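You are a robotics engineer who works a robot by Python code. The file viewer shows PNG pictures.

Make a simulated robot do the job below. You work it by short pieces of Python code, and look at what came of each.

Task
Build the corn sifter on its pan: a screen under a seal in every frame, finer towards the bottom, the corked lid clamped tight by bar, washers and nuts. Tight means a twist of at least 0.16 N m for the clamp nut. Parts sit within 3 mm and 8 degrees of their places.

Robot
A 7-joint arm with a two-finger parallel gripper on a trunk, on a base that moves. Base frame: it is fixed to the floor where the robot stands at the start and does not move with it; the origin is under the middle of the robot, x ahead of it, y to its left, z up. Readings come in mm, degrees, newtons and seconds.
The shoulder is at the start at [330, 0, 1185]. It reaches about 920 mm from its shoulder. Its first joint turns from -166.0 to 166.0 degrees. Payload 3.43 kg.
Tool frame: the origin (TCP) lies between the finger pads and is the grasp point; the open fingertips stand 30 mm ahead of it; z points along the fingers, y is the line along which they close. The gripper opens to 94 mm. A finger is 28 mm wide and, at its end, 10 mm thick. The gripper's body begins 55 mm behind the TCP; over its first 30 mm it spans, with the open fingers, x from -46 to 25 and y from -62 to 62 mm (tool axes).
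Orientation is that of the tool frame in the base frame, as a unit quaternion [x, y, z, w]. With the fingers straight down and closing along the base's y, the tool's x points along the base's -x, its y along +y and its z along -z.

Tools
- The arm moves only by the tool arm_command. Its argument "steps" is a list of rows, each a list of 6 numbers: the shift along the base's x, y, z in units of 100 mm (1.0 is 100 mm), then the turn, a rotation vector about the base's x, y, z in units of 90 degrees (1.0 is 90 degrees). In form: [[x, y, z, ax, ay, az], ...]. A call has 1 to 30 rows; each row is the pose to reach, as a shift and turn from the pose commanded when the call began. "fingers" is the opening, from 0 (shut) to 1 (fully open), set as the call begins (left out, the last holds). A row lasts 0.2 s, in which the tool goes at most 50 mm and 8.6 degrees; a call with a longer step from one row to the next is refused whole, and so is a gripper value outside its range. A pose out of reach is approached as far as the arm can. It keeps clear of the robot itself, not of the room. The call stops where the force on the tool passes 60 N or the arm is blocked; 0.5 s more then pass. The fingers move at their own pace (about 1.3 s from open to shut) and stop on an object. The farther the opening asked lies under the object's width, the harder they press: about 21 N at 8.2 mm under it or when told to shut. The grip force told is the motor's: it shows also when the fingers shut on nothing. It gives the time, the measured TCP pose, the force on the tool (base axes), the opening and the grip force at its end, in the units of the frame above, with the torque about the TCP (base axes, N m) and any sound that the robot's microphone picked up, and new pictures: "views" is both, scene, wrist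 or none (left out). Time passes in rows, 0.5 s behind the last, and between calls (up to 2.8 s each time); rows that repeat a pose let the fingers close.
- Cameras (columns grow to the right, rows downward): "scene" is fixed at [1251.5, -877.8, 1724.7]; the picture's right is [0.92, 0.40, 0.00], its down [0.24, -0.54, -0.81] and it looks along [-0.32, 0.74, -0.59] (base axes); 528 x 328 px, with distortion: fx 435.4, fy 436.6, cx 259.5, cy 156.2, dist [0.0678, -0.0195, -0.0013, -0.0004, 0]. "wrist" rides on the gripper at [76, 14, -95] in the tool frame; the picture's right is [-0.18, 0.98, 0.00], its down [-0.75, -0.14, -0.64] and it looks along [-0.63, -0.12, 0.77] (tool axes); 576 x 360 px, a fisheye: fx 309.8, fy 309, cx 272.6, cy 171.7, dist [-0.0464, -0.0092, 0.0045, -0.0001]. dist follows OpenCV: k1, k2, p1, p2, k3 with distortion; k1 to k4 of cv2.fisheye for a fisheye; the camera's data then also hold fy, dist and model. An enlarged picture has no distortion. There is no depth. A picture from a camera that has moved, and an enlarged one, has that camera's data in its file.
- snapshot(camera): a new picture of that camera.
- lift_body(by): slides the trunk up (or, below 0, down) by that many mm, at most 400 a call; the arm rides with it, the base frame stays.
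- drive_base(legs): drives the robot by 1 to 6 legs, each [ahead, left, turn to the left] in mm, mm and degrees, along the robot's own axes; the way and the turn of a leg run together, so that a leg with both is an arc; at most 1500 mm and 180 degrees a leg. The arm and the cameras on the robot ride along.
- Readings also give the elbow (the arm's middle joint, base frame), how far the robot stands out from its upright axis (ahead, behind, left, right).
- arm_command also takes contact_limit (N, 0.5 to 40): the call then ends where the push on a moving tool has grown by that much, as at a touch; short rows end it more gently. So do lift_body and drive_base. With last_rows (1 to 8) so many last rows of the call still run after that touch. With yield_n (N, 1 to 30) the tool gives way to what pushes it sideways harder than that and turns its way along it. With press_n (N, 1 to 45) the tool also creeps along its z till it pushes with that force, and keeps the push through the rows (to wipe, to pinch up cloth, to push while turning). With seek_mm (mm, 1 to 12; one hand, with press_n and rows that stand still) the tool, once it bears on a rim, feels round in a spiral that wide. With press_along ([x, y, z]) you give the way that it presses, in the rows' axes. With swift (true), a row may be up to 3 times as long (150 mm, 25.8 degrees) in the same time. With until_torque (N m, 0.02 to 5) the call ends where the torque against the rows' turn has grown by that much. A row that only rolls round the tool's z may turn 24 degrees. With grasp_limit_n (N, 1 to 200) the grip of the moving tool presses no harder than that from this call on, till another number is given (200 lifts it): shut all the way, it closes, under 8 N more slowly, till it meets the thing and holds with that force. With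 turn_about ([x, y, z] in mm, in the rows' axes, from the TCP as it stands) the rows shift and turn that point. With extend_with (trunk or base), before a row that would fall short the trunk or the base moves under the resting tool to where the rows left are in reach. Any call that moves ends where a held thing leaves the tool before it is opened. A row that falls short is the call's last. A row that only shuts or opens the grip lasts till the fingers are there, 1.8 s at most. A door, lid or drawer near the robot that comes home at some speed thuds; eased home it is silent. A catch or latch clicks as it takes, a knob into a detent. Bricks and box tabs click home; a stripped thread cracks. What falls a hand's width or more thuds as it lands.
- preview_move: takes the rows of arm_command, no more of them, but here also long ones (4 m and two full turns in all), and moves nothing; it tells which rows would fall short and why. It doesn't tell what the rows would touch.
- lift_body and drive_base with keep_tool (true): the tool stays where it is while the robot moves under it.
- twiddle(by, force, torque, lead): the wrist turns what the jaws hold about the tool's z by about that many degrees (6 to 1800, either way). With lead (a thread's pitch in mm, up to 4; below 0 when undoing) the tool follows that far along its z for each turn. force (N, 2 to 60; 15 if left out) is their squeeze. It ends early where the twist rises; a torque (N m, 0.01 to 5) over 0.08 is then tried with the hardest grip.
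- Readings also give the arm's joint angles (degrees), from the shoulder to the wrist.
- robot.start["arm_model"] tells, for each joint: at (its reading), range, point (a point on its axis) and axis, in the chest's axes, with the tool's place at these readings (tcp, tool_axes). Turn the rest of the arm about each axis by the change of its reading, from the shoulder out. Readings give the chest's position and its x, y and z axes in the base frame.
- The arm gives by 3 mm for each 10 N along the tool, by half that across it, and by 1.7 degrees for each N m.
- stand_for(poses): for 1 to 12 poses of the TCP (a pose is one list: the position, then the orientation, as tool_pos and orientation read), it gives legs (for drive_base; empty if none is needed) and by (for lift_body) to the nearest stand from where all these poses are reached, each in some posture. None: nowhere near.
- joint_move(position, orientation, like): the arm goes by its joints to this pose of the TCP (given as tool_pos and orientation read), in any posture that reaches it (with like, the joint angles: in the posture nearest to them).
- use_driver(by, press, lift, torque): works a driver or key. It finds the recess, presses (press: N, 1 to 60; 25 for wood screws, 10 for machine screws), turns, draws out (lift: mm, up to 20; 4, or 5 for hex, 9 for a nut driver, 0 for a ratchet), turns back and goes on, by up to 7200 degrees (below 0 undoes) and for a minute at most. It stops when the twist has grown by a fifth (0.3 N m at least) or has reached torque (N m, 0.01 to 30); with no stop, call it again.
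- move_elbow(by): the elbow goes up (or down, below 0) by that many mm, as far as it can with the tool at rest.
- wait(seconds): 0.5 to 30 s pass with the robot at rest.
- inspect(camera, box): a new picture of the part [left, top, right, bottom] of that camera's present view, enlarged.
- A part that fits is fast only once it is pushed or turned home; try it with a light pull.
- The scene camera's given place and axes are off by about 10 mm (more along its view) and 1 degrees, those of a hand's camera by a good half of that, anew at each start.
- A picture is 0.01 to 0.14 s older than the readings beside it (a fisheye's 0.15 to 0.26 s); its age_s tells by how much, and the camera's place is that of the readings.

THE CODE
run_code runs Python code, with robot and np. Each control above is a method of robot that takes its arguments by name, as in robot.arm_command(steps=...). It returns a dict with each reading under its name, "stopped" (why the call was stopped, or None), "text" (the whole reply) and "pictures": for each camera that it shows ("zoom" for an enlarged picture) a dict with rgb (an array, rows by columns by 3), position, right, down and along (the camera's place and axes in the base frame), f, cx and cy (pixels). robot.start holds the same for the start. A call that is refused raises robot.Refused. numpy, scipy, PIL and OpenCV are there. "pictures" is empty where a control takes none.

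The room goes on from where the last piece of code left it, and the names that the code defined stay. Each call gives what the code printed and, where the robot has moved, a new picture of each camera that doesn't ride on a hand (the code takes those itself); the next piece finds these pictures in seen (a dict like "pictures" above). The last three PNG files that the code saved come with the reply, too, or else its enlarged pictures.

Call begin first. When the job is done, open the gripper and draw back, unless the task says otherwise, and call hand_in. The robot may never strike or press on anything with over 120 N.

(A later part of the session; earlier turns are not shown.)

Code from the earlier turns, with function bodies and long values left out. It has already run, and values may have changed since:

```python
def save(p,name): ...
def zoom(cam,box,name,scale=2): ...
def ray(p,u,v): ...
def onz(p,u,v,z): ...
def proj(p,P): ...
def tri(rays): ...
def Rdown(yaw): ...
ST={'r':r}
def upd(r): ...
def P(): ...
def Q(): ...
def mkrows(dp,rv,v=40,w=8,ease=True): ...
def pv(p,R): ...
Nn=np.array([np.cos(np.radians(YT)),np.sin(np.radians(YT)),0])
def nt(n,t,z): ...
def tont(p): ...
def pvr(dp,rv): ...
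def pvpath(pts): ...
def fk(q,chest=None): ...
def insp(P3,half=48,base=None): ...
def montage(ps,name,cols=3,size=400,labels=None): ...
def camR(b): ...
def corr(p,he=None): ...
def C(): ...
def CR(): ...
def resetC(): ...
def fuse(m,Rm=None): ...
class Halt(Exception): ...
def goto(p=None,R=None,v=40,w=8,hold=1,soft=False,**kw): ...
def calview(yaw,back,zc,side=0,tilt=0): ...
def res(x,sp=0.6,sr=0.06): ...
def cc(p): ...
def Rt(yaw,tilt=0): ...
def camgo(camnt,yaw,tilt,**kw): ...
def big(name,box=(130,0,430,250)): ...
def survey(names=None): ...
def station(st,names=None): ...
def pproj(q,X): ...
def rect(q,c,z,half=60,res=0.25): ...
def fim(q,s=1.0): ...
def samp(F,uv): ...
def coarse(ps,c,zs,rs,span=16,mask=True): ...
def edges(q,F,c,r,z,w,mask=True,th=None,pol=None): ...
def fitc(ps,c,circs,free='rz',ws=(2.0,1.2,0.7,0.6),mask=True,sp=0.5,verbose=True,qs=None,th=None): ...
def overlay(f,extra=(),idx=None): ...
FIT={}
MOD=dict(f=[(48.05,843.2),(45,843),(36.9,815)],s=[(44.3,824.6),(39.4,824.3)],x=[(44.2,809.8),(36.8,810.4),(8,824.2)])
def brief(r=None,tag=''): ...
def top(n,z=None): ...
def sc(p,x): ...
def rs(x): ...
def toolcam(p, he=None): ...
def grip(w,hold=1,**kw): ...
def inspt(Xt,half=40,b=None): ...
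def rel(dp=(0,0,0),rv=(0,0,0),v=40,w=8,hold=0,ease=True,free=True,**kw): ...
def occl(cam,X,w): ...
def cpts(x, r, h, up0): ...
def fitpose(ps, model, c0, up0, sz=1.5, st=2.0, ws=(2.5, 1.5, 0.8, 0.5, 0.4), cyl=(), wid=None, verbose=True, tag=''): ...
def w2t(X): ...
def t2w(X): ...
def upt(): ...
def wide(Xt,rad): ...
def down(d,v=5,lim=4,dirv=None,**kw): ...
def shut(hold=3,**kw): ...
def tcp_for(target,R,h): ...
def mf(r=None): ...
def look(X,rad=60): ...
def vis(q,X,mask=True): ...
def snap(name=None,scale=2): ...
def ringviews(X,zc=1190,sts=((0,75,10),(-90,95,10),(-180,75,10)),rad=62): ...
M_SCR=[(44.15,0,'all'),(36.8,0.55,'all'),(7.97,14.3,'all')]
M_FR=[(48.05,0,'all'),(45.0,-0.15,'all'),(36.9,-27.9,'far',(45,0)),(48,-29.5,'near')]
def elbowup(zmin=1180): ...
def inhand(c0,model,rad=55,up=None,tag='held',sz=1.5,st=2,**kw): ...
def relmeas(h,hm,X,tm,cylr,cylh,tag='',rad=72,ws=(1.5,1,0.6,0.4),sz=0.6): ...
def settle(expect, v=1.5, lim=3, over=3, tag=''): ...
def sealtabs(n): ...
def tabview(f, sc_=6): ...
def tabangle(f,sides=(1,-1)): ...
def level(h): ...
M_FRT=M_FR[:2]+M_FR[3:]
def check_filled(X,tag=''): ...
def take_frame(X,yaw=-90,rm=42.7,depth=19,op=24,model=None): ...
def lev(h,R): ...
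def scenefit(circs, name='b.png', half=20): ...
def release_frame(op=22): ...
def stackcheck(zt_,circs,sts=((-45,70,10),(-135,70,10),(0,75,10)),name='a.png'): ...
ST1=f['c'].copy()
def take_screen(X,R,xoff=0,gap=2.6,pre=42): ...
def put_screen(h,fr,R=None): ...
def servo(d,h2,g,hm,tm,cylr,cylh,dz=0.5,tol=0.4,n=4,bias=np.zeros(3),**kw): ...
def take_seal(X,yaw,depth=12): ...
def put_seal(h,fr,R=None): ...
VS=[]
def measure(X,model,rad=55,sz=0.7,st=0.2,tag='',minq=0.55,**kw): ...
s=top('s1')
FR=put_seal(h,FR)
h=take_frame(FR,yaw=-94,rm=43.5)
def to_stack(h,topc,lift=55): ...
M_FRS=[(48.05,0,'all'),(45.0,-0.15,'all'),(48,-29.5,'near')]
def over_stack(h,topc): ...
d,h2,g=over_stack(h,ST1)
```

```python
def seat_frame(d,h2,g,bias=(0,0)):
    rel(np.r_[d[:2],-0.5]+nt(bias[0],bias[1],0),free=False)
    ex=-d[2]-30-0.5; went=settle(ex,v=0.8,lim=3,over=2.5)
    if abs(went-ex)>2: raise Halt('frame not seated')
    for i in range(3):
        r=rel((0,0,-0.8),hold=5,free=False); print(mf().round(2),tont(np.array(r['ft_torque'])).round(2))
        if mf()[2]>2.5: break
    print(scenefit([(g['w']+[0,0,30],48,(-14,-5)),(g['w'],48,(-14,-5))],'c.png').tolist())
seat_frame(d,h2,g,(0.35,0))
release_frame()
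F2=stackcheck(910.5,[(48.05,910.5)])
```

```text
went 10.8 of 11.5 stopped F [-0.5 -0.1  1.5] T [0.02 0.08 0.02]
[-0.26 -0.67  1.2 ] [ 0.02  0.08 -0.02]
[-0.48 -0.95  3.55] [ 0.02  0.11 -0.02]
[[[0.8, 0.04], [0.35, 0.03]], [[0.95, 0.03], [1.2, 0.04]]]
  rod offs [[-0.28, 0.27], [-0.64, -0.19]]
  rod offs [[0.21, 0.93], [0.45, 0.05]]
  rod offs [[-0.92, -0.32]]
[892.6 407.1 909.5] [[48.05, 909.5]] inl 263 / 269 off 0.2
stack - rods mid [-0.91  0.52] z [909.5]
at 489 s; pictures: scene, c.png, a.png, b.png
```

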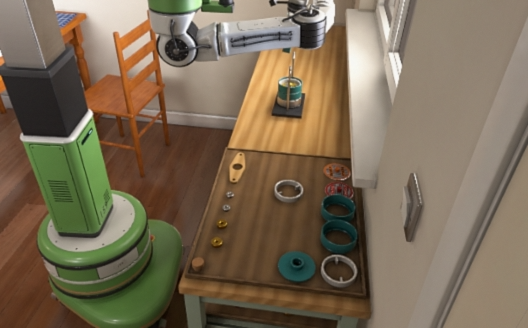

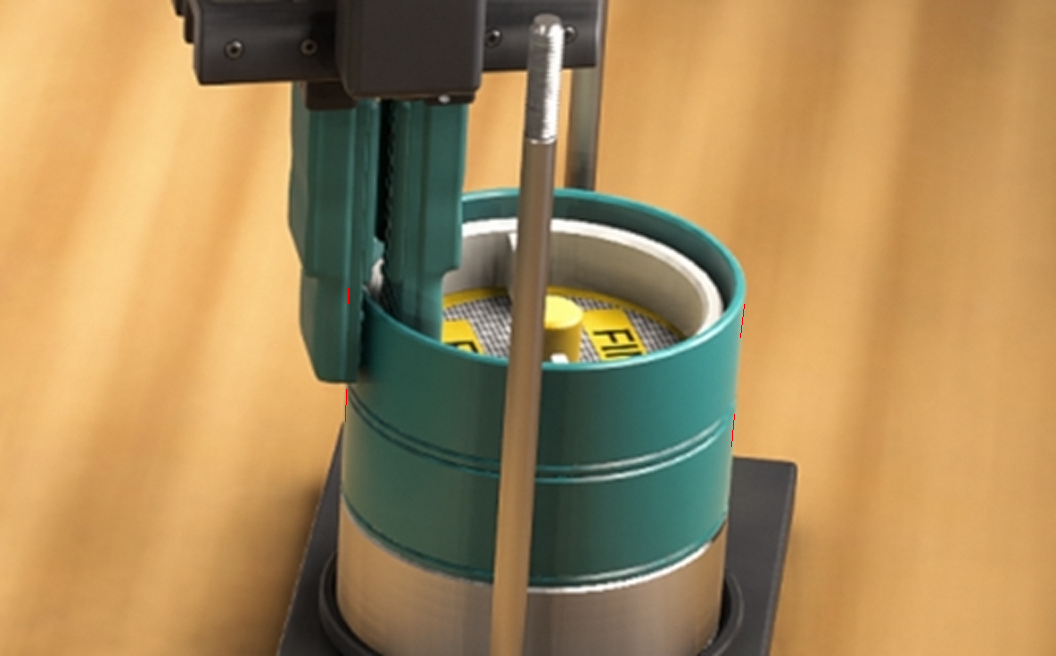

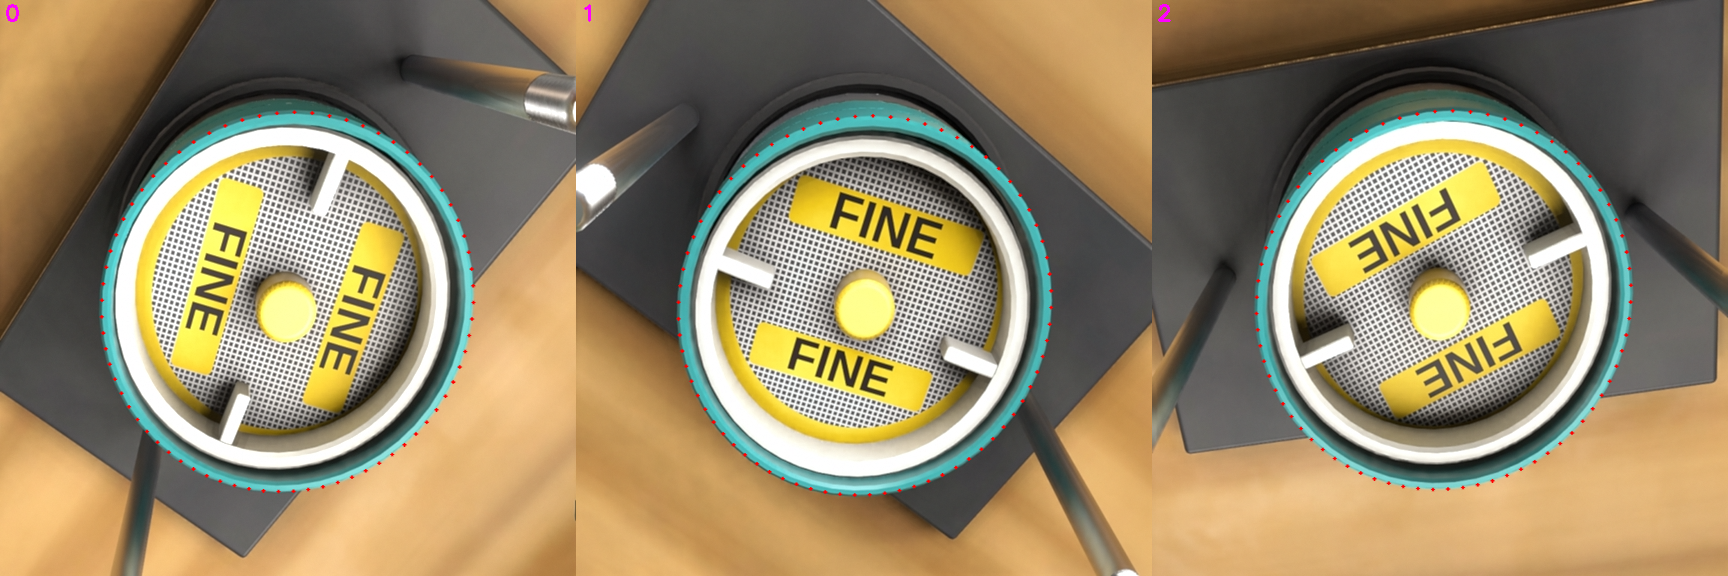

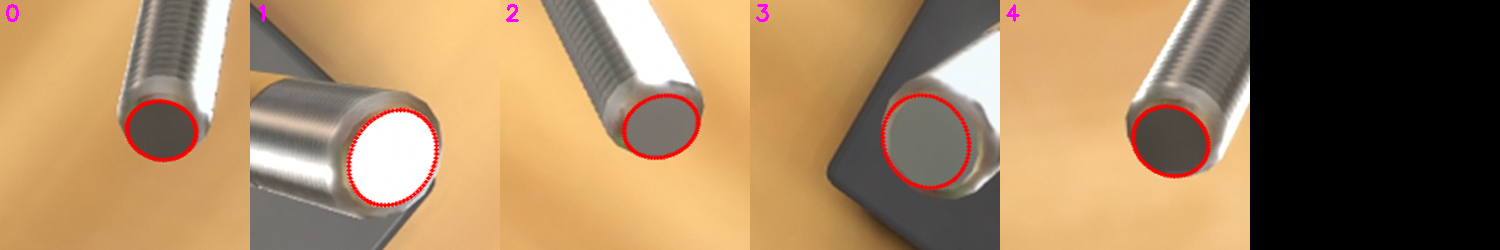

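```python
ST2=F2['c'].copy(); ST2[2]=910.2
goto(nt(900,200,1085),Rt(-60)); goto(nt(950,-100,980),Rt(-90)); 
def move_frame(X,dest):
    Rg=Rt(-90); pg=tcp_for(X,Rg,[0,45.4,12])
    print(pv(pg+[0,0,70],Rg)); grip(24,hold=2)
    goto(pg+[0,0,70]-Nn*60,Rg,v=30); r=rel(Nn*60,v=5,ease=False,contact_limit=4); assert not r['stopped']; brief()
    h=take_frame(X,rm=45.4,depth=18,model=M_FR)
    goto(tcp_for(dest+[0,0,60],Rg,h['c']),Rg,v=25); rel((0,0,-45),v=10,free=False)
    went=settle(15); assert abs(went-15)<3
    rel((0,0,-0.5),free=False); c=t2w(h['c']); grip(22,hold=3); rel((0,0,24),v=6,free=False); rel((0,0,30),v=15)
    f=measure(c,M_FR,tag='frame'); montage(h['ims']+f['ims'],'a.png',2,576); return f['w']
FR=move_frame(top('f4'),nt(890,-300,843)); print(tont(FR)); brief()
```

```text
every row is in reach
 t 500.9 ntz [1041.  -325.2  924.3] C [1041.8 -325.2  924.4] yaw,tilt,roll [-90.1  -0.    0.3] F [ 0.5 -0.8  0.4] T [-0.01  0.   -0.02] w 24.6 g 0.1 elb [ 725. -379. 1193.] j [  79   86 -101   80  -92   79  -85] | stop: None 
frame c [ 1.76 45.16 43.75] moved [ 1.83 -0.36 -0.45] tilt [0.1  0.06] inl 426 / 431
 t 507.1 ntz [1042.1 -322.   854.3] C [1042.1 -323.3  854.9] yaw,tilt,roll [-90.1   0.1  -0.1] F [ 0.6 -0.3  0.8] T [ 0.04  0.05 -0.02] w 4.2 g 21.1 elb [ 731. -373. 1158.] j [  78   80 -104   76  -96   74  -86] | stop: None ['mean force: [-0.17, -0.22, 0.24]']
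held c [-0.94 45.96 11.89] moved [-0.94  0.56 -0.11] tilt [0.15 0.32] inl 363 / 390
 t 509.7 ntz [1042.5 -322.3  911.6] C [1042.3 -322.9  914.4] yaw,tilt,roll [-90.1   0.1  -0.1] F [-0.9 -0.3 -2.3] T [ 0.02  0.05 -0.01] w 4.2 g 21.0 elb [ 726. -378. 1191.] j [  79   85 -102   79  -92   78  -85] | stop: None ['mean force: [0.23, 0.05, -1.15]']
 went 15.2 of 15 stopped F [-0.3  0.6 -0.6] T [-0.    0.02 -0.02]
frame c [-0.42 45.07 65.21] moved [ 0.41 -0.73 -0.6 ] tilt [0.05 0.09] inl 426 / 431
[ 889.25247893 -299.34713322  843.11773701]
 t 521.4 ntz [ 844.4 -299.3  907.8] C [ 844.1 -299.   908.3] yaw,tilt,roll [-90.    0.1  -0.1] F [-0.4  0.5 -0.7] T [0.02 0.   0.01] w 22.3 g 0.0 elb [ 544. -403. 1207.] j [ 107   90 -108  116  -98   74  -76] | stop: None ['mean force: [0.35, 0.19, -0.46]']
at 521 s; pictures: scene, a.png
```

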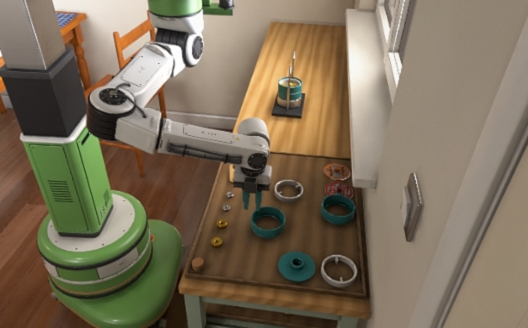

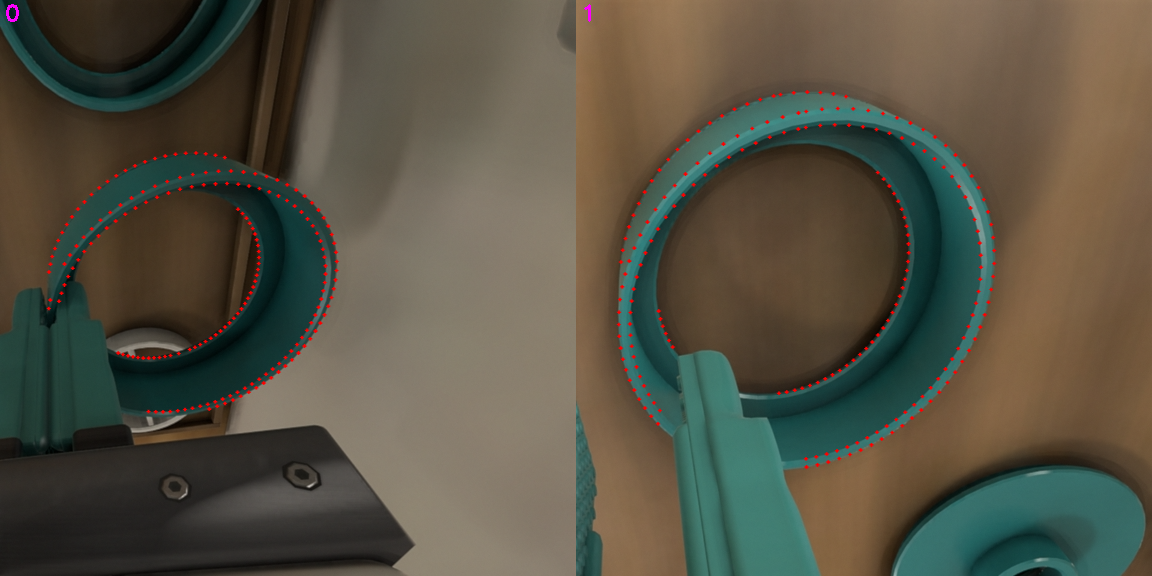

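```python
def boxpts(lo,hi,n=7):
    g_=np.stack(np.meshgrid(*[np.linspace(a,b,n) for a,b in zip(lo,hi)]),-1).reshape(-1,3); return g_
HAND=np.r_[boxpts((-26,-62,-130),(26,62,-50)),boxpts((-48,-22,-125),(-25,22,-55)),boxpts((-45,-45,-250),(45,45,-125)),boxpts((55,-6,-130),(112,34,-70)),boxpts((-15,-35,-55),(15,35,30))]
def sillclear(p,R):
    X=np.array([tont(x) for x in p+R.apply(HAND)])
    dn=np.maximum(1108-X[:,0],0); dz=np.maximum(np.maximum(952-X[:,2],X[:,2]-982),0); dt=np.maximum(-262-X[:,1],0)
    return round(float(np.sqrt(dn**2+dz**2+dt**2).min()),1), round(float(1168-X[:,0].max()),1), round(float(X[len(X)-2*343:len(X)-343,2].min()),1)
Rm=Rt(0,-20); ax=Rm.apply([0,0,1.])
for n in('med','coarse'):
    tc=top(n)+[0,0,5.8]-Rm.apply([4,0,30]); print(n,tont(tc).round(1),[sillclear(tc-ax*k+[0,0,u],Rm) for k,u in((0,0),(0,8),(20,8),(42,0),(55,8),(90,0))])
tc=top('med')+[0,0,5.8]-Rm.apply([4,0,30])
print(pvpath([(nt(900,-200,960),Rt(-60)),(nt(950,-20,960),Rm),(tc-ax*90,Rm),(tc,Rm),(tc-ax*70,Rm),(nt(900,-200,930),Rt(-30,-20)),(nt(880,-300,900),Rt(-60,-20))]))
```

```text
med [1081.4  -14.   845.6] [(13.4, 60.3, 873.1), (11.8, 60.3, 881.1), (11.2, 67.2, 899.9), (14.7, 74.7, 912.6), (19.1, 79.1, 932.8), (35.1, 91.1, 957.7)]
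coarse [1087.7 -114.3  844.7] [(8.7, 54.0, 872.2), (6.0, 54.0, 880.2), (5.0, 60.8, 899.0), (8.4, 68.4, 911.6), (12.8, 72.8, 931.8), (29.2, 84.8, 956.7)]
every row is in reach
at 521 s; pictures: scene
```

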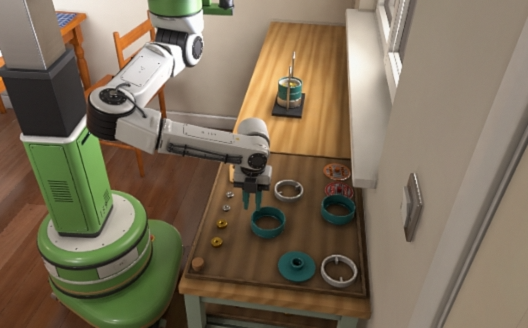

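```python
Rm=Rt(0,-28); ax=Rm.apply([0,0,1.])
for n in('med','coarse'):
    tc=top(n)+[0,0,6.3]-Rm.apply([6,0,30]); print(n,tont(tc).round(1),[sillclear(tc-ax*k+[0,0,u],Rm) for k,u in((0,0),(0,8),(20,8),(42,0),(55,8),(90,0))])
tc=top('med')+[0,0,6.3]-Rm.apply([6,0,30])
t=pvpath([(nt(900,-200,960),Rt(-60)),(nt(950,-20,960),Rm),(tc-ax*90,Rm),(tc,Rm),(tc-ax*70,Rm),(nt(900,-200,930),Rt(-30,-28)),(nt(880,-300,900),Rt(-60,-28))]); print(t); assert 'every row' in t
rel((0,0,50)); goto(nt(900,-200,960),Rt(-60),fingers=36/94); goto(nt(950,-20,960),Rm); elbowup(1180); brief()
goto(tc-ax*90,Rm,v=20); brief()
r=rel(ax*48,v=5,ease=False,contact_limit=4); assert not r['stopped']; brief()
zoom('scene',[270,110,390,200],'b.png')
f=measure(top('med'),M_SCR,tag='screen'); montage(f['ims'],'a.png',1,576)
```

```text
med [1079.1  -14.   845.9] [(27.4, 61.6, 855.1), (24.2, 61.6, 863.1), (23.7, 71.0, 880.8), (32.1, 81.3, 892.2), (38.2, 87.4, 911.7), (56.5, 103.8, 934.6)]
coarse [1085.4 -114.3  844.9] [(22.9, 55.2, 854.2), (18.5, 55.2, 862.2), (18.5, 64.6, 879.8), (25.7, 75.0, 891.2), (31.8, 81.1, 910.7), (50.1, 97.5, 933.6)]
every row is in reach
 t 526.6 ntz [951.9 -20.4 960.8] C [950.4 -20.1 960.2] yaw,tilt,roll [  0.4 -28.1   0.2] F [-0.3  0.2 -0.5] T [ 0.01  0.05 -0.01] w 36.0 g 0.1 elb [ 814. -335. 1244.] j [  64   95 -102  138 -124   74  -94] | stop: None 
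 t 528.2 ntz [1036.7  -14.9  923.4] C [1036.8  -14.2  924.9] yaw,tilt,roll [  0.3 -28.    0. ] F [ 0.2 -0.1  0.8] T [0.01 0.02 0.  ] w 36.0 g 0.0 elb [ 844. -305. 1221.] j [  57   92 -106  121 -125   67 -102] | stop: None 
 t 530.7 ntz [1060.   -14.2  882.4] C [1059.5  -14.2  882.5] yaw,tilt,roll [  0.4 -28.1  -0.1] F [0.1 0.2 0.6] T [-0.02 -0.   -0.01] w 36.0 g 0.0 elb [ 852. -300. 1193.] j [  56   89 -109  115 -128   64 -105] | stop: None 
screen c [ 9.17  0.   76.34] moved [ 0.32 -0.11 -0.79] tilt [0.05 0.02] inl 491 / 510
at 531 s; pictures: scene, b.png, a.png
```

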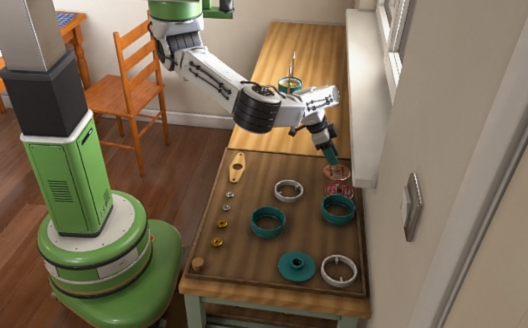

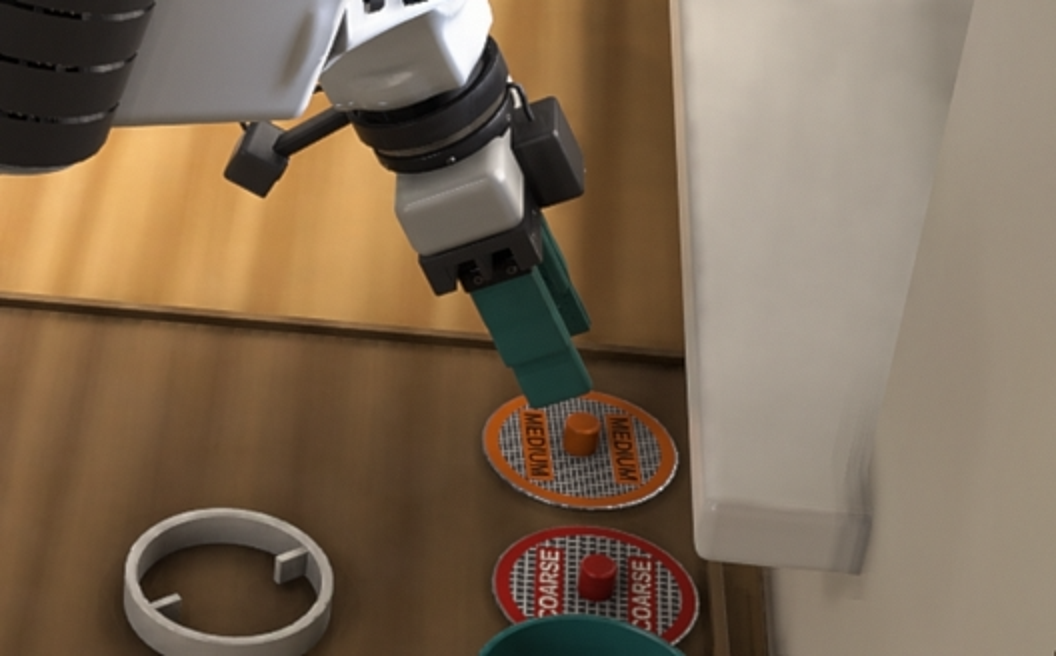

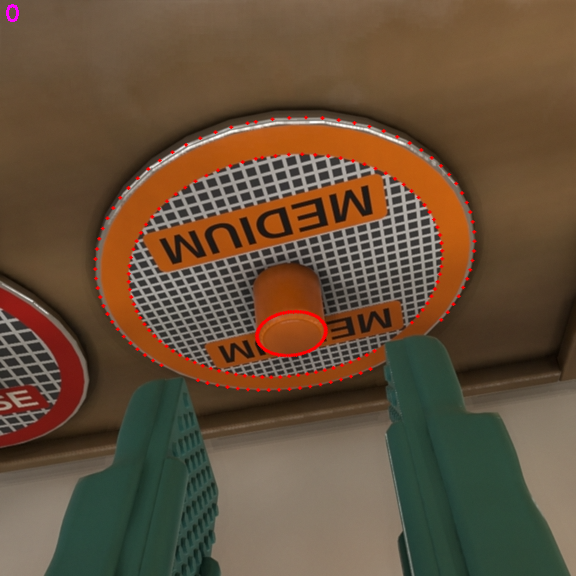

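```python
def take_tilted(f):
    tc=f['w']+[0,0,6.3]-Rm.apply([6,0,30])
    rel(tc-ax*22-C(),v=8,free=False,hold=1)
    f=measure(f['w'],M_SCR,tag='screen',ws=(1.5,1,0.6,0.4)); tc=f['w']+[0,0,6.3]-Rm.apply([6,0,30])
    r=rel(tc-C(),v=3,ease=False,contact_limit=3,free=False); assert not r['stopped'], brief()
    a=inhand(w2t(f['w']),M_SCR[:2],st=0.2,sz=0.5,ws=(1.5,1,0.6,0.4))
    shut(); brief()
    rel(nt(-1.5,0,6),v=3,free=False); rel(-ax*60,v=12); rel(nt(-70,0,25),v=20,hold=2)
    return inhand(a['c'],M_SCR[:2],ws=(2,1,0.6,0.4))
h=take_tilted(f); montage(h['ims'],'c.png',1,576)
Rp=Rt(-60,-28)
goto(nt(920,-200,935),Rt(-30,-28),v=25); goto(tcp_for(FR+[0,0,60],Rp,h['c']),Rp,v=25); brief()
FR,off=put_screen(h,FR,Rp); brief()
```

```text
screen c [ 9.55 -0.82 56.91] moved [ 0.58 -0.78 -0.65] tilt [0.05 0.04] inl 461 / 473
held c [ 8.02  0.4  36.53] moved [-0.94  0.42  0.97] tilt [0.05 0.09] inl 264 / 268
 t 536.6 ntz [1077.3  -14.8  847.1] C [1077.6  -14.9  846.7] yaw,tilt,roll [ -0.1 -28.   -0.1] F [ 0.7 -0.4  0.5] T [-0.    0.03  0.01] w 14.7 g 20.9 elb [ 858. -291. 1168.] j [  54   85 -111  109 -130   61 -106] | stop: None ['mean force: [0.21, -0.07, 0.02]']
held c [ 7.43  0.22 35.91] moved [-0.59 -0.19 -0.62] tilt [ 0.29 -0.24] inl 234 / 254
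 t 544.9 ntz [ 883.1 -290.4  939. ] C [ 883.8 -290.5  938.4] yaw,tilt,roll [-60.3 -27.8   0. ] F [ 0.3 -0.1 -0.4] T [ 0.02  0.03 -0.04] w 14.7 g 21.3 elb [ 601. -403. 1250.] j [  98   99 -105  131 -121   78  -76] | stop: None 
held c [ 7.96  0.08 35.43] moved [ 0.53 -0.14 -0.48] tilt [-0.2   0.19] inl 246 / 254
target c [24.37 -0.13 67.79] moved [-0.29 -0.04  0.08] tilt [0.03 0.12] inl 288 / 294
 target-held [  0.42  -0.77 -36.27] held axis [-0.26  0.09]
held c [ 8.04  0.06 35.37] moved [ 0.08 -0.01 -0.07] tilt [-0.07 -0.  ] inl 245 / 255
target c [14.31 -0.02 46.64] moved [ 0.2  -0.04 -0.24] tilt [0.03 0.12] inl 230 / 240
 target-held [ -0.11   0.15 -12.9 ] held axis [-0.32  0.05]
 went 36.5 of 36.9 stopped F [-0.   0.2  0.8] T [-0.01  0.02  0.04]
[-0.2   0.48  1.44]
frame c [22.33  0.75 63.43] moved [-0.76  0.93  0.66] tilt [-0.03 -0.1 ] inl 441 / 493
screen c [33.73  0.01 84.53] moved [-0.05 -0.64 -0.1 ] tilt [-0.36 -0.43] inl 269 / 296
screen rel [ -0.56  -0.28 -23.99]
 t 560.5 ntz [ 884.8 -291.4  909.5] C [ 884.4 -291.3  909.5] yaw,tilt,roll [-59.9 -28.5  -0.1] F [-0.4  0.   0.2] T [-0.01  0.01  0.  ] w 70.5 g 0.1 elb [ 611. -406. 1237.] j [  97   97 -110  130 -126   76  -74] | stop: None ['mean force: [-0.07, 0.02, -0.25]']
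at 561 s; pictures: scene, c.png, a.png, b.png
```

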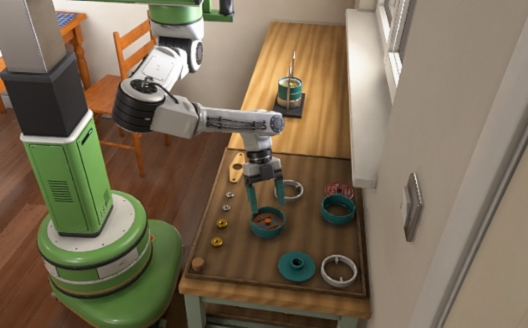

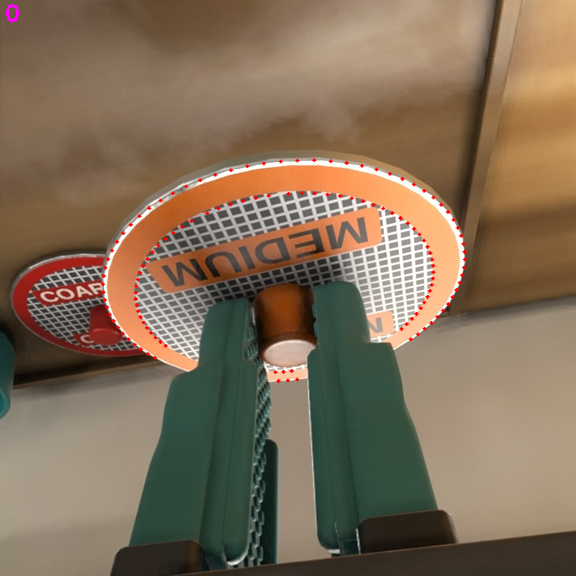

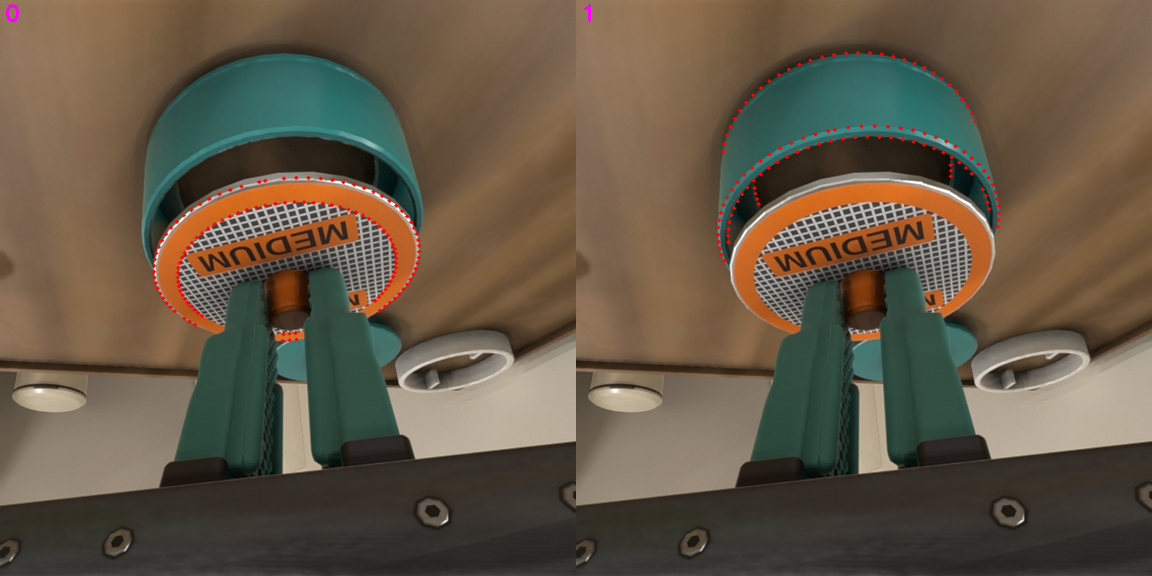

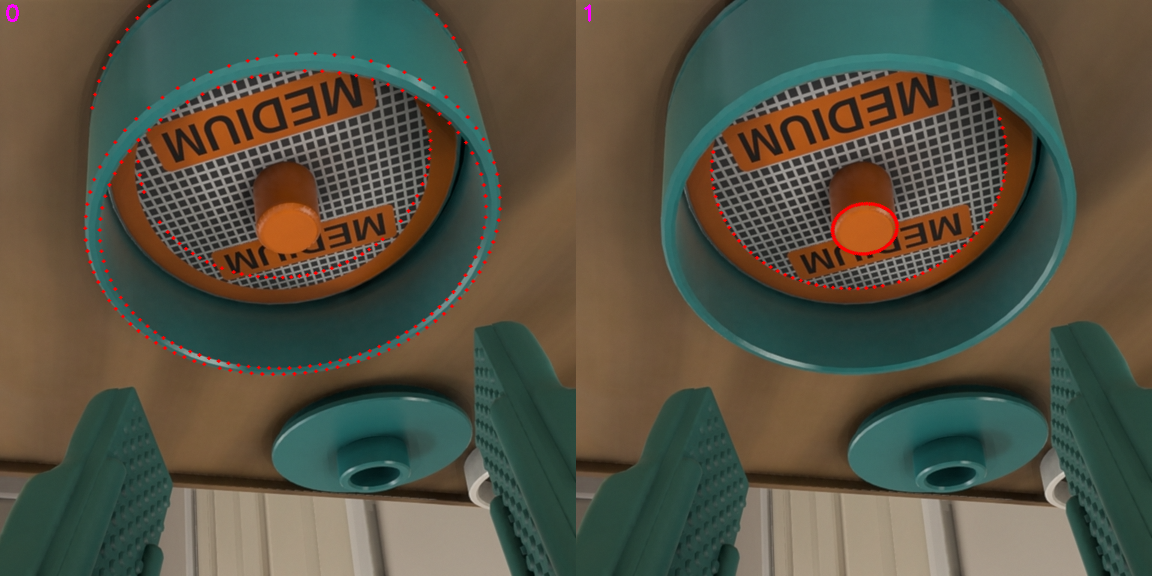

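```python
rel((0,0,45),v=20); s=top('s2'); s[2]=824.5
goto(tcp_for(s,Rt(-141.9),[-19.5,0,0])+[0,0,120],Rt(-141.9),v=30); brief()
h=take_seal(s,-141.9)
rel((0,0,25),v=20); goto(tcp_for(FR+[0,0,80],Rt(-90),h['c']),Rt(-90),v=30)
FR=put_seal(h,FR,Rt(-90)); brief()
```

```text
t 564.8 ntz [ 953.1 -134.1  945.1] C [ 952.2 -133.1  944.7] yaw,tilt,roll [-142.     0.1    0.1] F [ 0.3 -0.4  0.6] T [-0.03 -0.02 -0.01] w 70.5 g 0.0 elb [ 729. -379. 1152.] j [ 78  83 -93 117 -98  91   5] | stop: None 
seal c [-20.05   0.84  57.96] moved [-0.36  0.77 -0.21] tilt [0.05 0.17] inl 275 / 303
tab off [np.float64(0.25)]
seal c [-19.28  -1.24  35.14] moved [ 0.22 -1.25  0.14] tilt [0.05 0.18] inl 273 / 301
held c [-17.96   1.39  18.58] moved [1.54 1.39 0.58] tilt [0.05 0.18] inl 278 / 312
held c [-24.46   0.53  18.39] moved [-0.96  0.53 -0.18] tilt [0.04 0.14] inl 241 / 266
held c [-23.17  -0.16  18.48] moved [ 0.33 -0.16  0.09] tilt [0.06 0.18] inl 249 / 289
 t 576.0 ntz [ 956.6 -131.2  842.4] C [ 956.  -130.7  842.6] yaw,tilt,roll [-142.     0.1    0.1] F [ 0.3 -0.5 -0.3] T [0.02 0.03 0.  ] w 3.3 g 21.4 elb [ 726. -367. 1093.] j [  78   75 -103  112 -108   84    3] | stop: None ['mean force: [0.07, 0.03, -0.06]']
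held c [-23.37   0.13  17.94] moved [-0.2   0.29 -0.54] tilt [0.25 0.46] inl 255 / 310
held c [-23.31   0.14  17.94] moved [0.06 0.01 0.  ] tilt [-0.02  0.04] inl 275 / 311
target c [-24.22  -1.38  60.08] moved [-0.46 -1.46  0.01] tilt [0.03 0.13] inl 205 / 206
 target-held [ -1.37  -0.54 -42.15] held axis [-0.03  0.02]
held c [-23.29   0.13  17.98] moved [ 0.02 -0.01  0.04] tilt [ 0.02 -0.02] inl 285 / 312
target c [-23.59   0.52  41.98] moved [-0.07  0.47  0.04] tilt [0.03 0.16] inl 185 / 196
 target-held [  0.48  -0.08 -24.  ] held axis [-0.01 -0.  ]
held c [-23.3    0.12  17.96] moved [-0.01 -0.01 -0.02] tilt [-0.    0.04] inl 284 / 312
target c [-23.42   0.31  41.37] moved [ 0.11  0.1  -0.11] tilt [0.04 0.15] inl 186 / 196
 target-held [  0.27   0.09 -23.41] held axis [-0.01  0.04]
 went 28.9 of 29.7 stopped F [-1.   0.6 -0.5] T [-0.02 -0.    0.01]
[-0.53  0.26  4.05]
frame c [-0.9   0.71 60.07] moved [-0.41  0.67 -1.29] tilt [0.07 0.02] inl 372 / 389
seal c [-0.82  0.5  67.44] moved [ 0.13 -0.18  1.07] tilt [-0.07 -1.31] inl 240 / 298
screen c [-1.39 -0.02 84.32] moved [-0.31 -0.62  0.16] tilt [-0.72 -0.55] inl 283 / 308
 frame [ 890.3 -300.6  844.4] seal rel [-0.19  0.13 -7.37] screen rel [ -0.65  -0.32 -24.26]
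 t 600.3 ntz [ 888.4 -299.9  902.9] C [ 889.3 -300.1  904.5] yaw,tilt,roll [-89.9   0.   -0.3] F [ 0.4 -0.  -0.3] T [0.01 0.03 0.02] w 80.0 g 0.0 elb [ 577. -405. 1152.] j [ 102   84 -100  111  -99   83  -76] | stop: None ['mean force: [-0.05, -0.05, 0.35]']
at 600 s; pictures: scene, c.png, a.png, b.png
```

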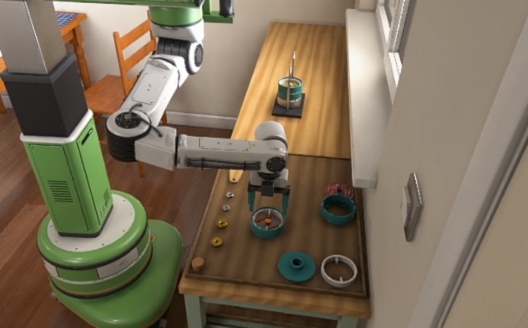

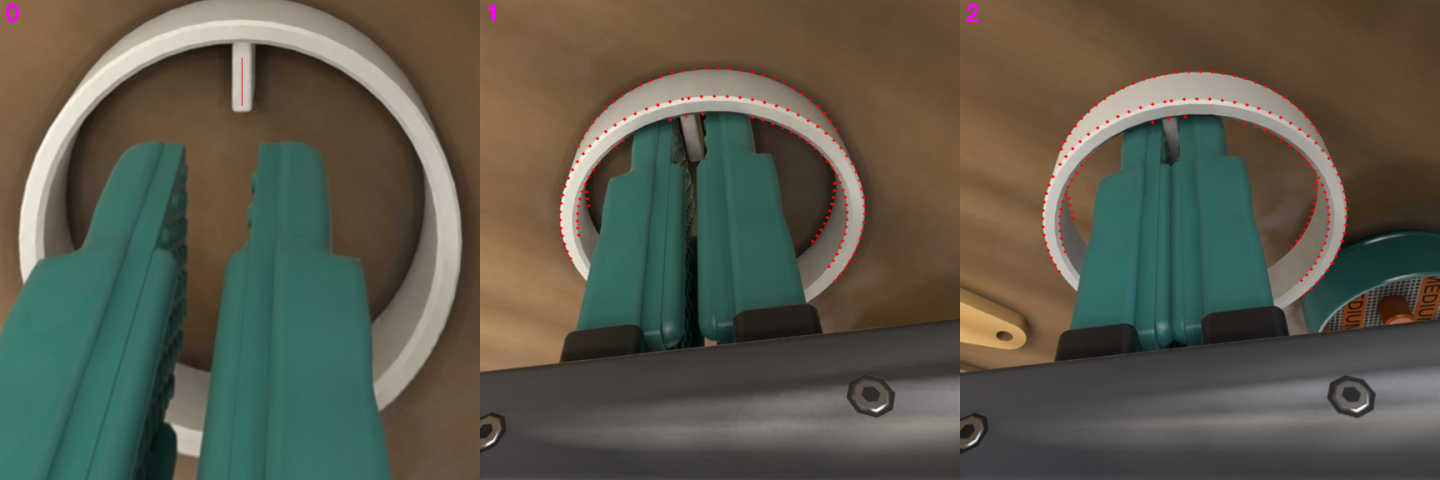

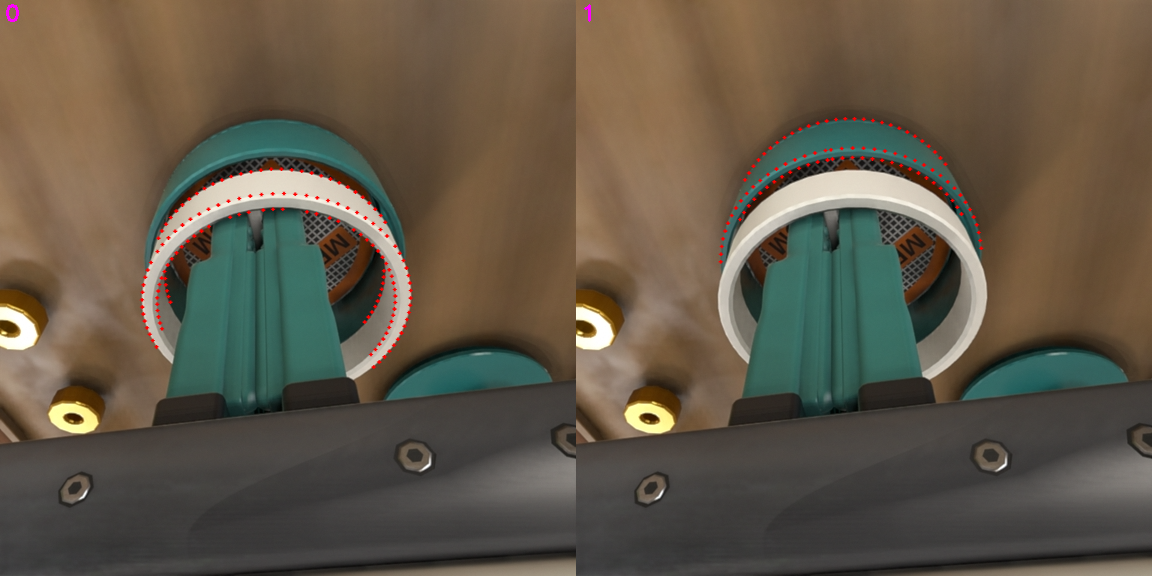

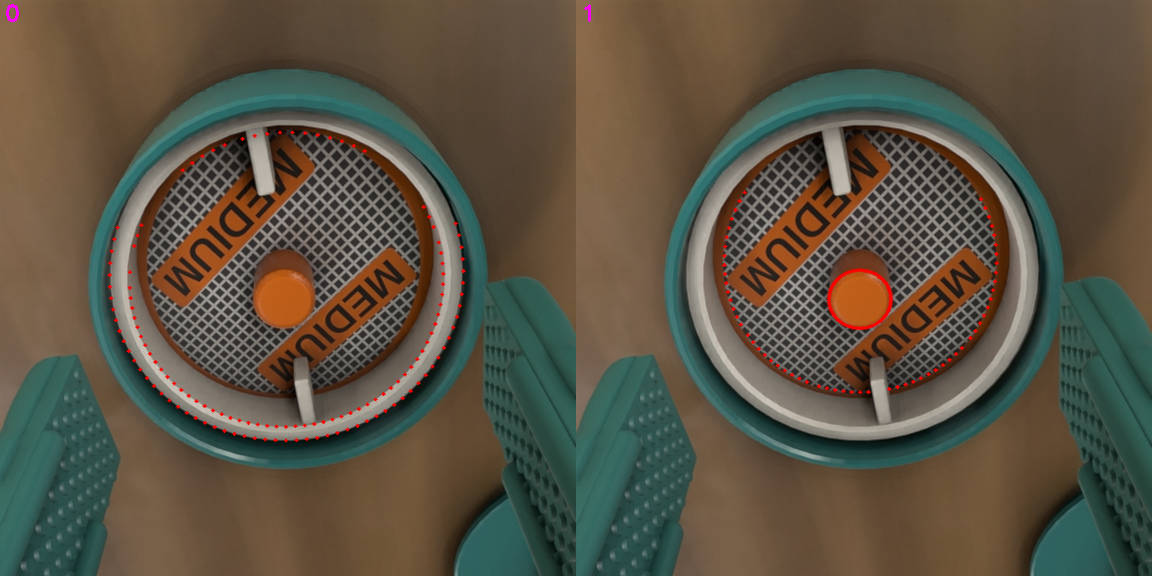

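```python
def trunk(z=1270):
    cz=ST['r']['chest position'][2]
    if abs(z-cz)>12:
        r=upd(robot.lift_body(by=float(z-cz),keep_tool=True)); resetC(); print('trunk',cz,'->',r['chest position'][2],r['stopped'])
rel((0,0,25),v=20); trunk(); brief()
FR[2]=843.3
h=take_frame(FR,yaw=-90,rm=43.5)
d,h2,g=over_stack(h,ST2)
```

```text
trunk 1198.4 -> 1268.5 None
 t 603.1 ntz [ 890.  -298.4  926.9] C [ 890.  -298.4  926.9] yaw,tilt,roll [-89.9   0.1  -0.2] F [0.1 0.9 0.6] T [-0.02 -0.   -0.04] w 80.0 g 0.0 elb [ 579. -399. 1194.] j [ 102   80 -103  108 -104   81  -78] | stop: None 
frame c [-1.11 45.03 44.9 ] moved [-1.14  0.89  0.33] tilt [ 0.05 -0.01] inl 166 / 351
Traceback (most recent call last):
  File "code71", line 8, in <module>
    h=take_frame(FR,yaw=-90,rm=43.5)
  File "code55", line 6, in take_frame
    f=measure(X,model,tag='frame'); d=CR().apply(f['c']-[0,rm,30-depth])
  File "code63", line 4, in measure
    if f['inl']<minq: montage(f['ims'],'a.png',1,576); raise Halt('poor fit '+tag)
                                                       ^^^^^^^^^^^^^^^^^^^^^^^^^^^
Halt: poor fit frame
at 607 s; pictures: scene, a.png
```

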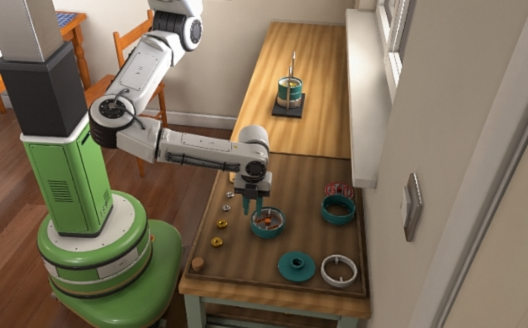

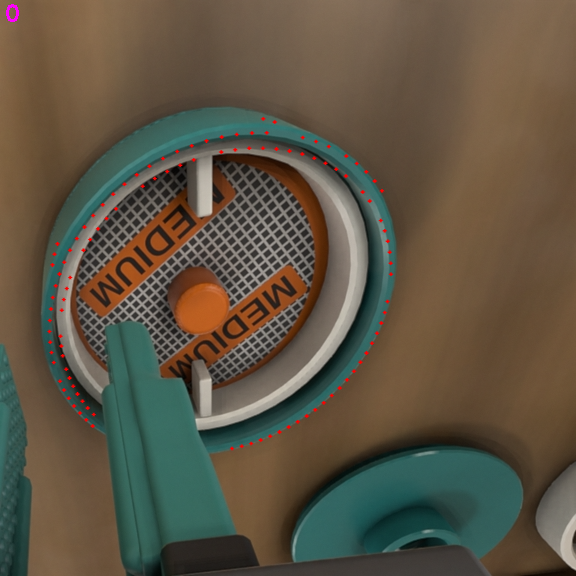

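```python
_fitpose=fitpose
def fitpose(ps,model,c0,up0,good=0.8,verbose=True,tag='',**kw):
    f=_fitpose(ps,model,c0,up0,verbose=False,**kw); c0=np.array(c0,float); up0=np.array(up0,float); n_=0
    if f['inl']<good:
        e1=np.cross(up0,[0,1.,0]); e1/=np.linalg.norm(e1); e2=np.cross(up0,e1); kw2=dict(kw); kw2['ws']=(1.3,0.8,0.5,0.4)
        for a,b in [(0,0)]+[(r*np.cos(t),r*np.sin(t)) for r,k in((1.6,6),(3.2,10)) for t in np.arange(k)*2*np.pi/k]:
            g_=_fitpose(ps,model,c0+a*e1+b*e2,up0,verbose=False,**kw2); n_+=1
            if g_['inl']>f['inl']+0.01: f=g_
            if f['inl']>good+0.05: break
    if verbose: print(tag,'c',f['c'].round(2),'moved',(f['c']-c0).round(2),'dtilt',round(float(np.degrees(np.linalg.norm(np.cross(f['up'],up0)))),2),'q',round(f['inl'],2),'tries',n_)
    return f
h=take_frame(FR,yaw=-90,rm=43.5)
d,h2,g=over_stack(h,ST2)
```

```text
frame c [ 1.07 43.02 45.73] moved [ 0.99 -0.82  1.23] dtilt 0.16 q 0.95 tries 2
 t 616.6 ntz [ 846.  -300.4  853.9] C [ 845.9 -299.7  853. ] yaw,tilt,roll [-90.2   0.3  -0.2] F [ 0.3 -0.4 -1. ] T [-0.   -0.05 -0.02] w 8.4 g 21.3 elb [ 543. -389. 1162.] j [ 108   76 -112  108 -111   74  -79] | stop: None ['mean force: [-0.14, -0.3, -0.11]']
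held c [ 0.53 43.94 11.08] moved [0.53 0.44 0.08] dtilt 0.49 q 0.96 tries 0
 t 619.8 ntz [ 845.8 -299.6  913. ] C [ 845.9 -299.7  913.1] yaw,tilt,roll [-90.2   0.4   0. ] F [-0.1 -0.5 -1.5] T [-0.    0.06  0.05] w 8.4 g 21.0 elb [ 539. -396. 1198.] j [ 108   80 -107  113 -106   78  -78] | stop: None ['mean force: [-0.05, 0.26, -1.62]']
 t 632.5 ntz [735.9 395.7 981. ] C [735.1 395.5 981.1] yaw,tilt,roll [-75.    0.3  -0.2] F [ 0.5  0.1 -0.7] T [-0.    0.06  0.03] w 8.4 g 21.5 elb [ 922.  134. 1252.] j [ -16   87 -101  100  -95   79   16] | stop: None 
held c [ 0.6  43.86 10.89] moved [ 0.07 -0.08 -0.19] dtilt 0.21 q 0.86 tries 0
target c [ 1.22 44.11 71.33] moved [1.18 0.66 0.17] dtilt 0.01 q 0.81 tries 17
 target-held [  0.38   1.03 -60.43] held axis [0.01 0.22]
held c [ 0.6  43.87 10.86] moved [ 0.    0.02 -0.03] dtilt 0.12 q 0.91 tries 0
target c [-0.8  43.21 52.85] moved [-1.2  -0.39 -0.04] dtilt 0.03 q 0.82 tries 17
 target-held [ -0.08  -1.27 -42.  ] held axis [0.12 0.17]
[[[0.25, 0.04], [-0.15, 0.03]], [[-0.4, 0.03], [-0.25, 0.05]]]
at 649 s; pictures: scene, a.png, b.png
```

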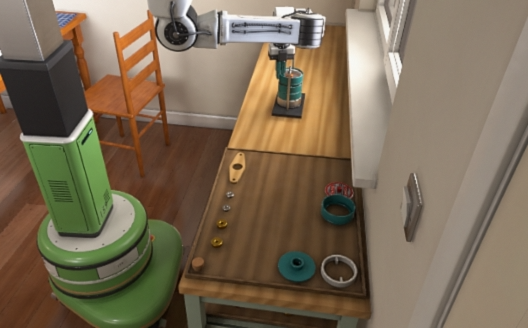

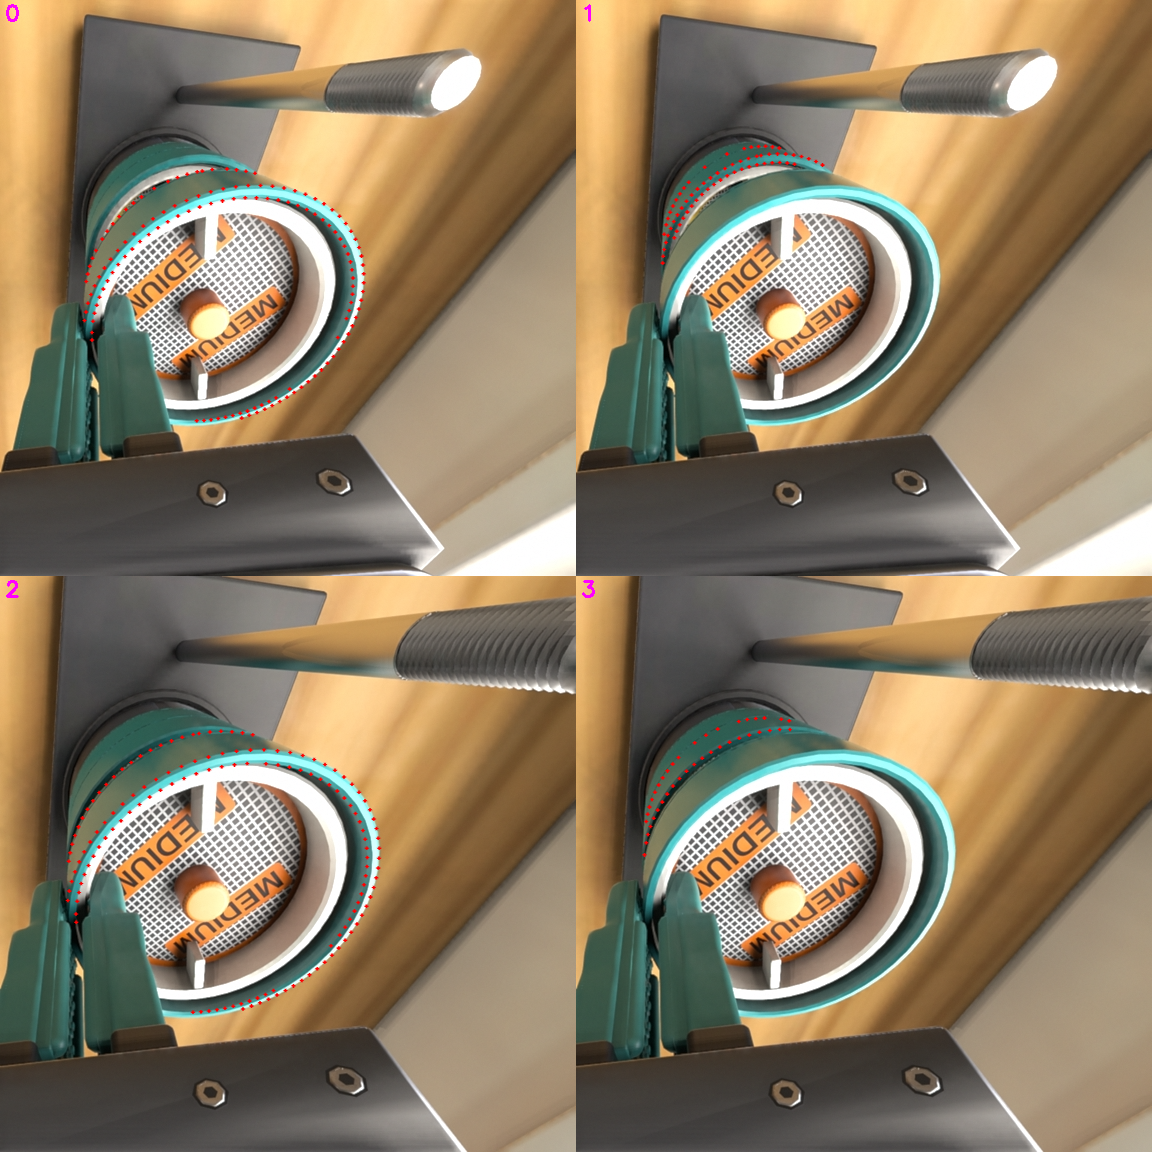

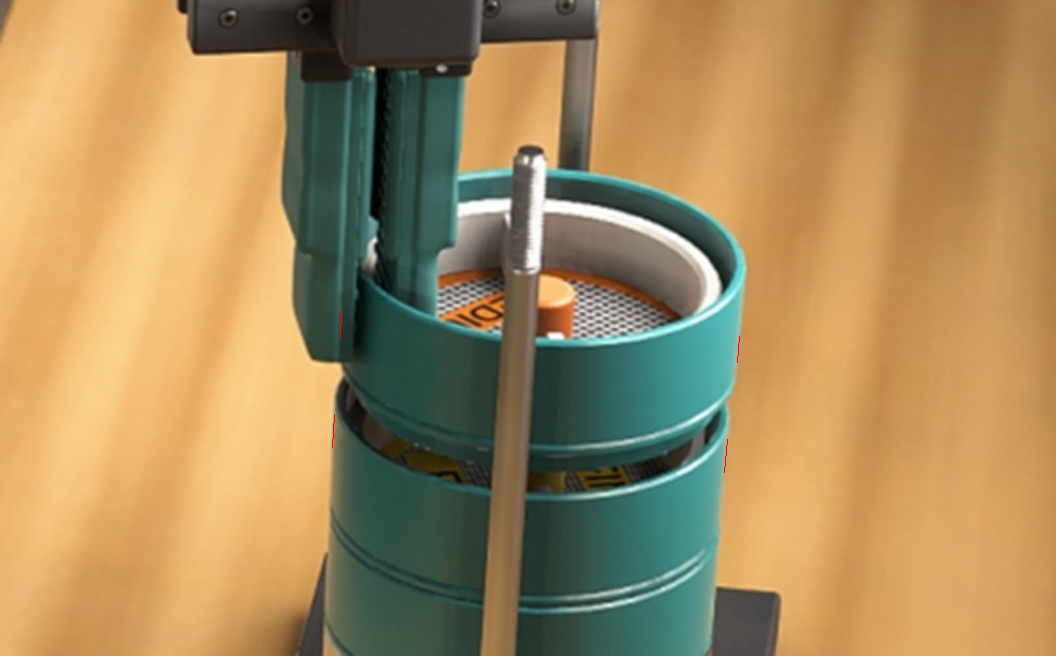

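```python
rel(nt(-0.2,-1.0,0),free=False)
d,h2,g=relmeas(h2,M_FRT,g['w'],M_FRS,47.3,(-29,0),rad=65,ws=(1.2,0.6,0.4),sz=0.3)
sf=scenefit([(t2w(h2['c']),48,(-27,-20)),(g['w'],48,(-14,-5))]); print(sf.tolist())
dn=sf[1,:,0].mean()-sf[0,0,0]; print(dn)
assert np.hypot(*d[:2])<1.2
seat_frame(d*[0.7,0.7,1],h2,g,(0.5*dn+0.4,-0.2))
release_frame()
F3=stackcheck(940,[(48.05,940)])
```

```text
held c [ 0.62 43.86 10.82] moved [ 0.02 -0.01 -0.04] dtilt 0.09 q 0.9 tries 0
target c [-3.74 46.6  52.85] moved [-3.85  2.94 -0.01] dtilt 0.0 q 0.81 tries 17
 target-held [  3.97  -3.25 -42.03] held axis [0.2  0.13]
[[[-0.05, 0.04], [2.4, 0.05]], [[-2.4, 0.0], [-1.35, 0.02]]]
-1.825
Traceback (most recent call last):
  File "code73", line 6, in <module>
    assert np.hypot(*d[:2])<1.2
           ^^^^^^^^^^^^^^^^^^^^
AssertionError
at 656 s; pictures: scene, b.png
```

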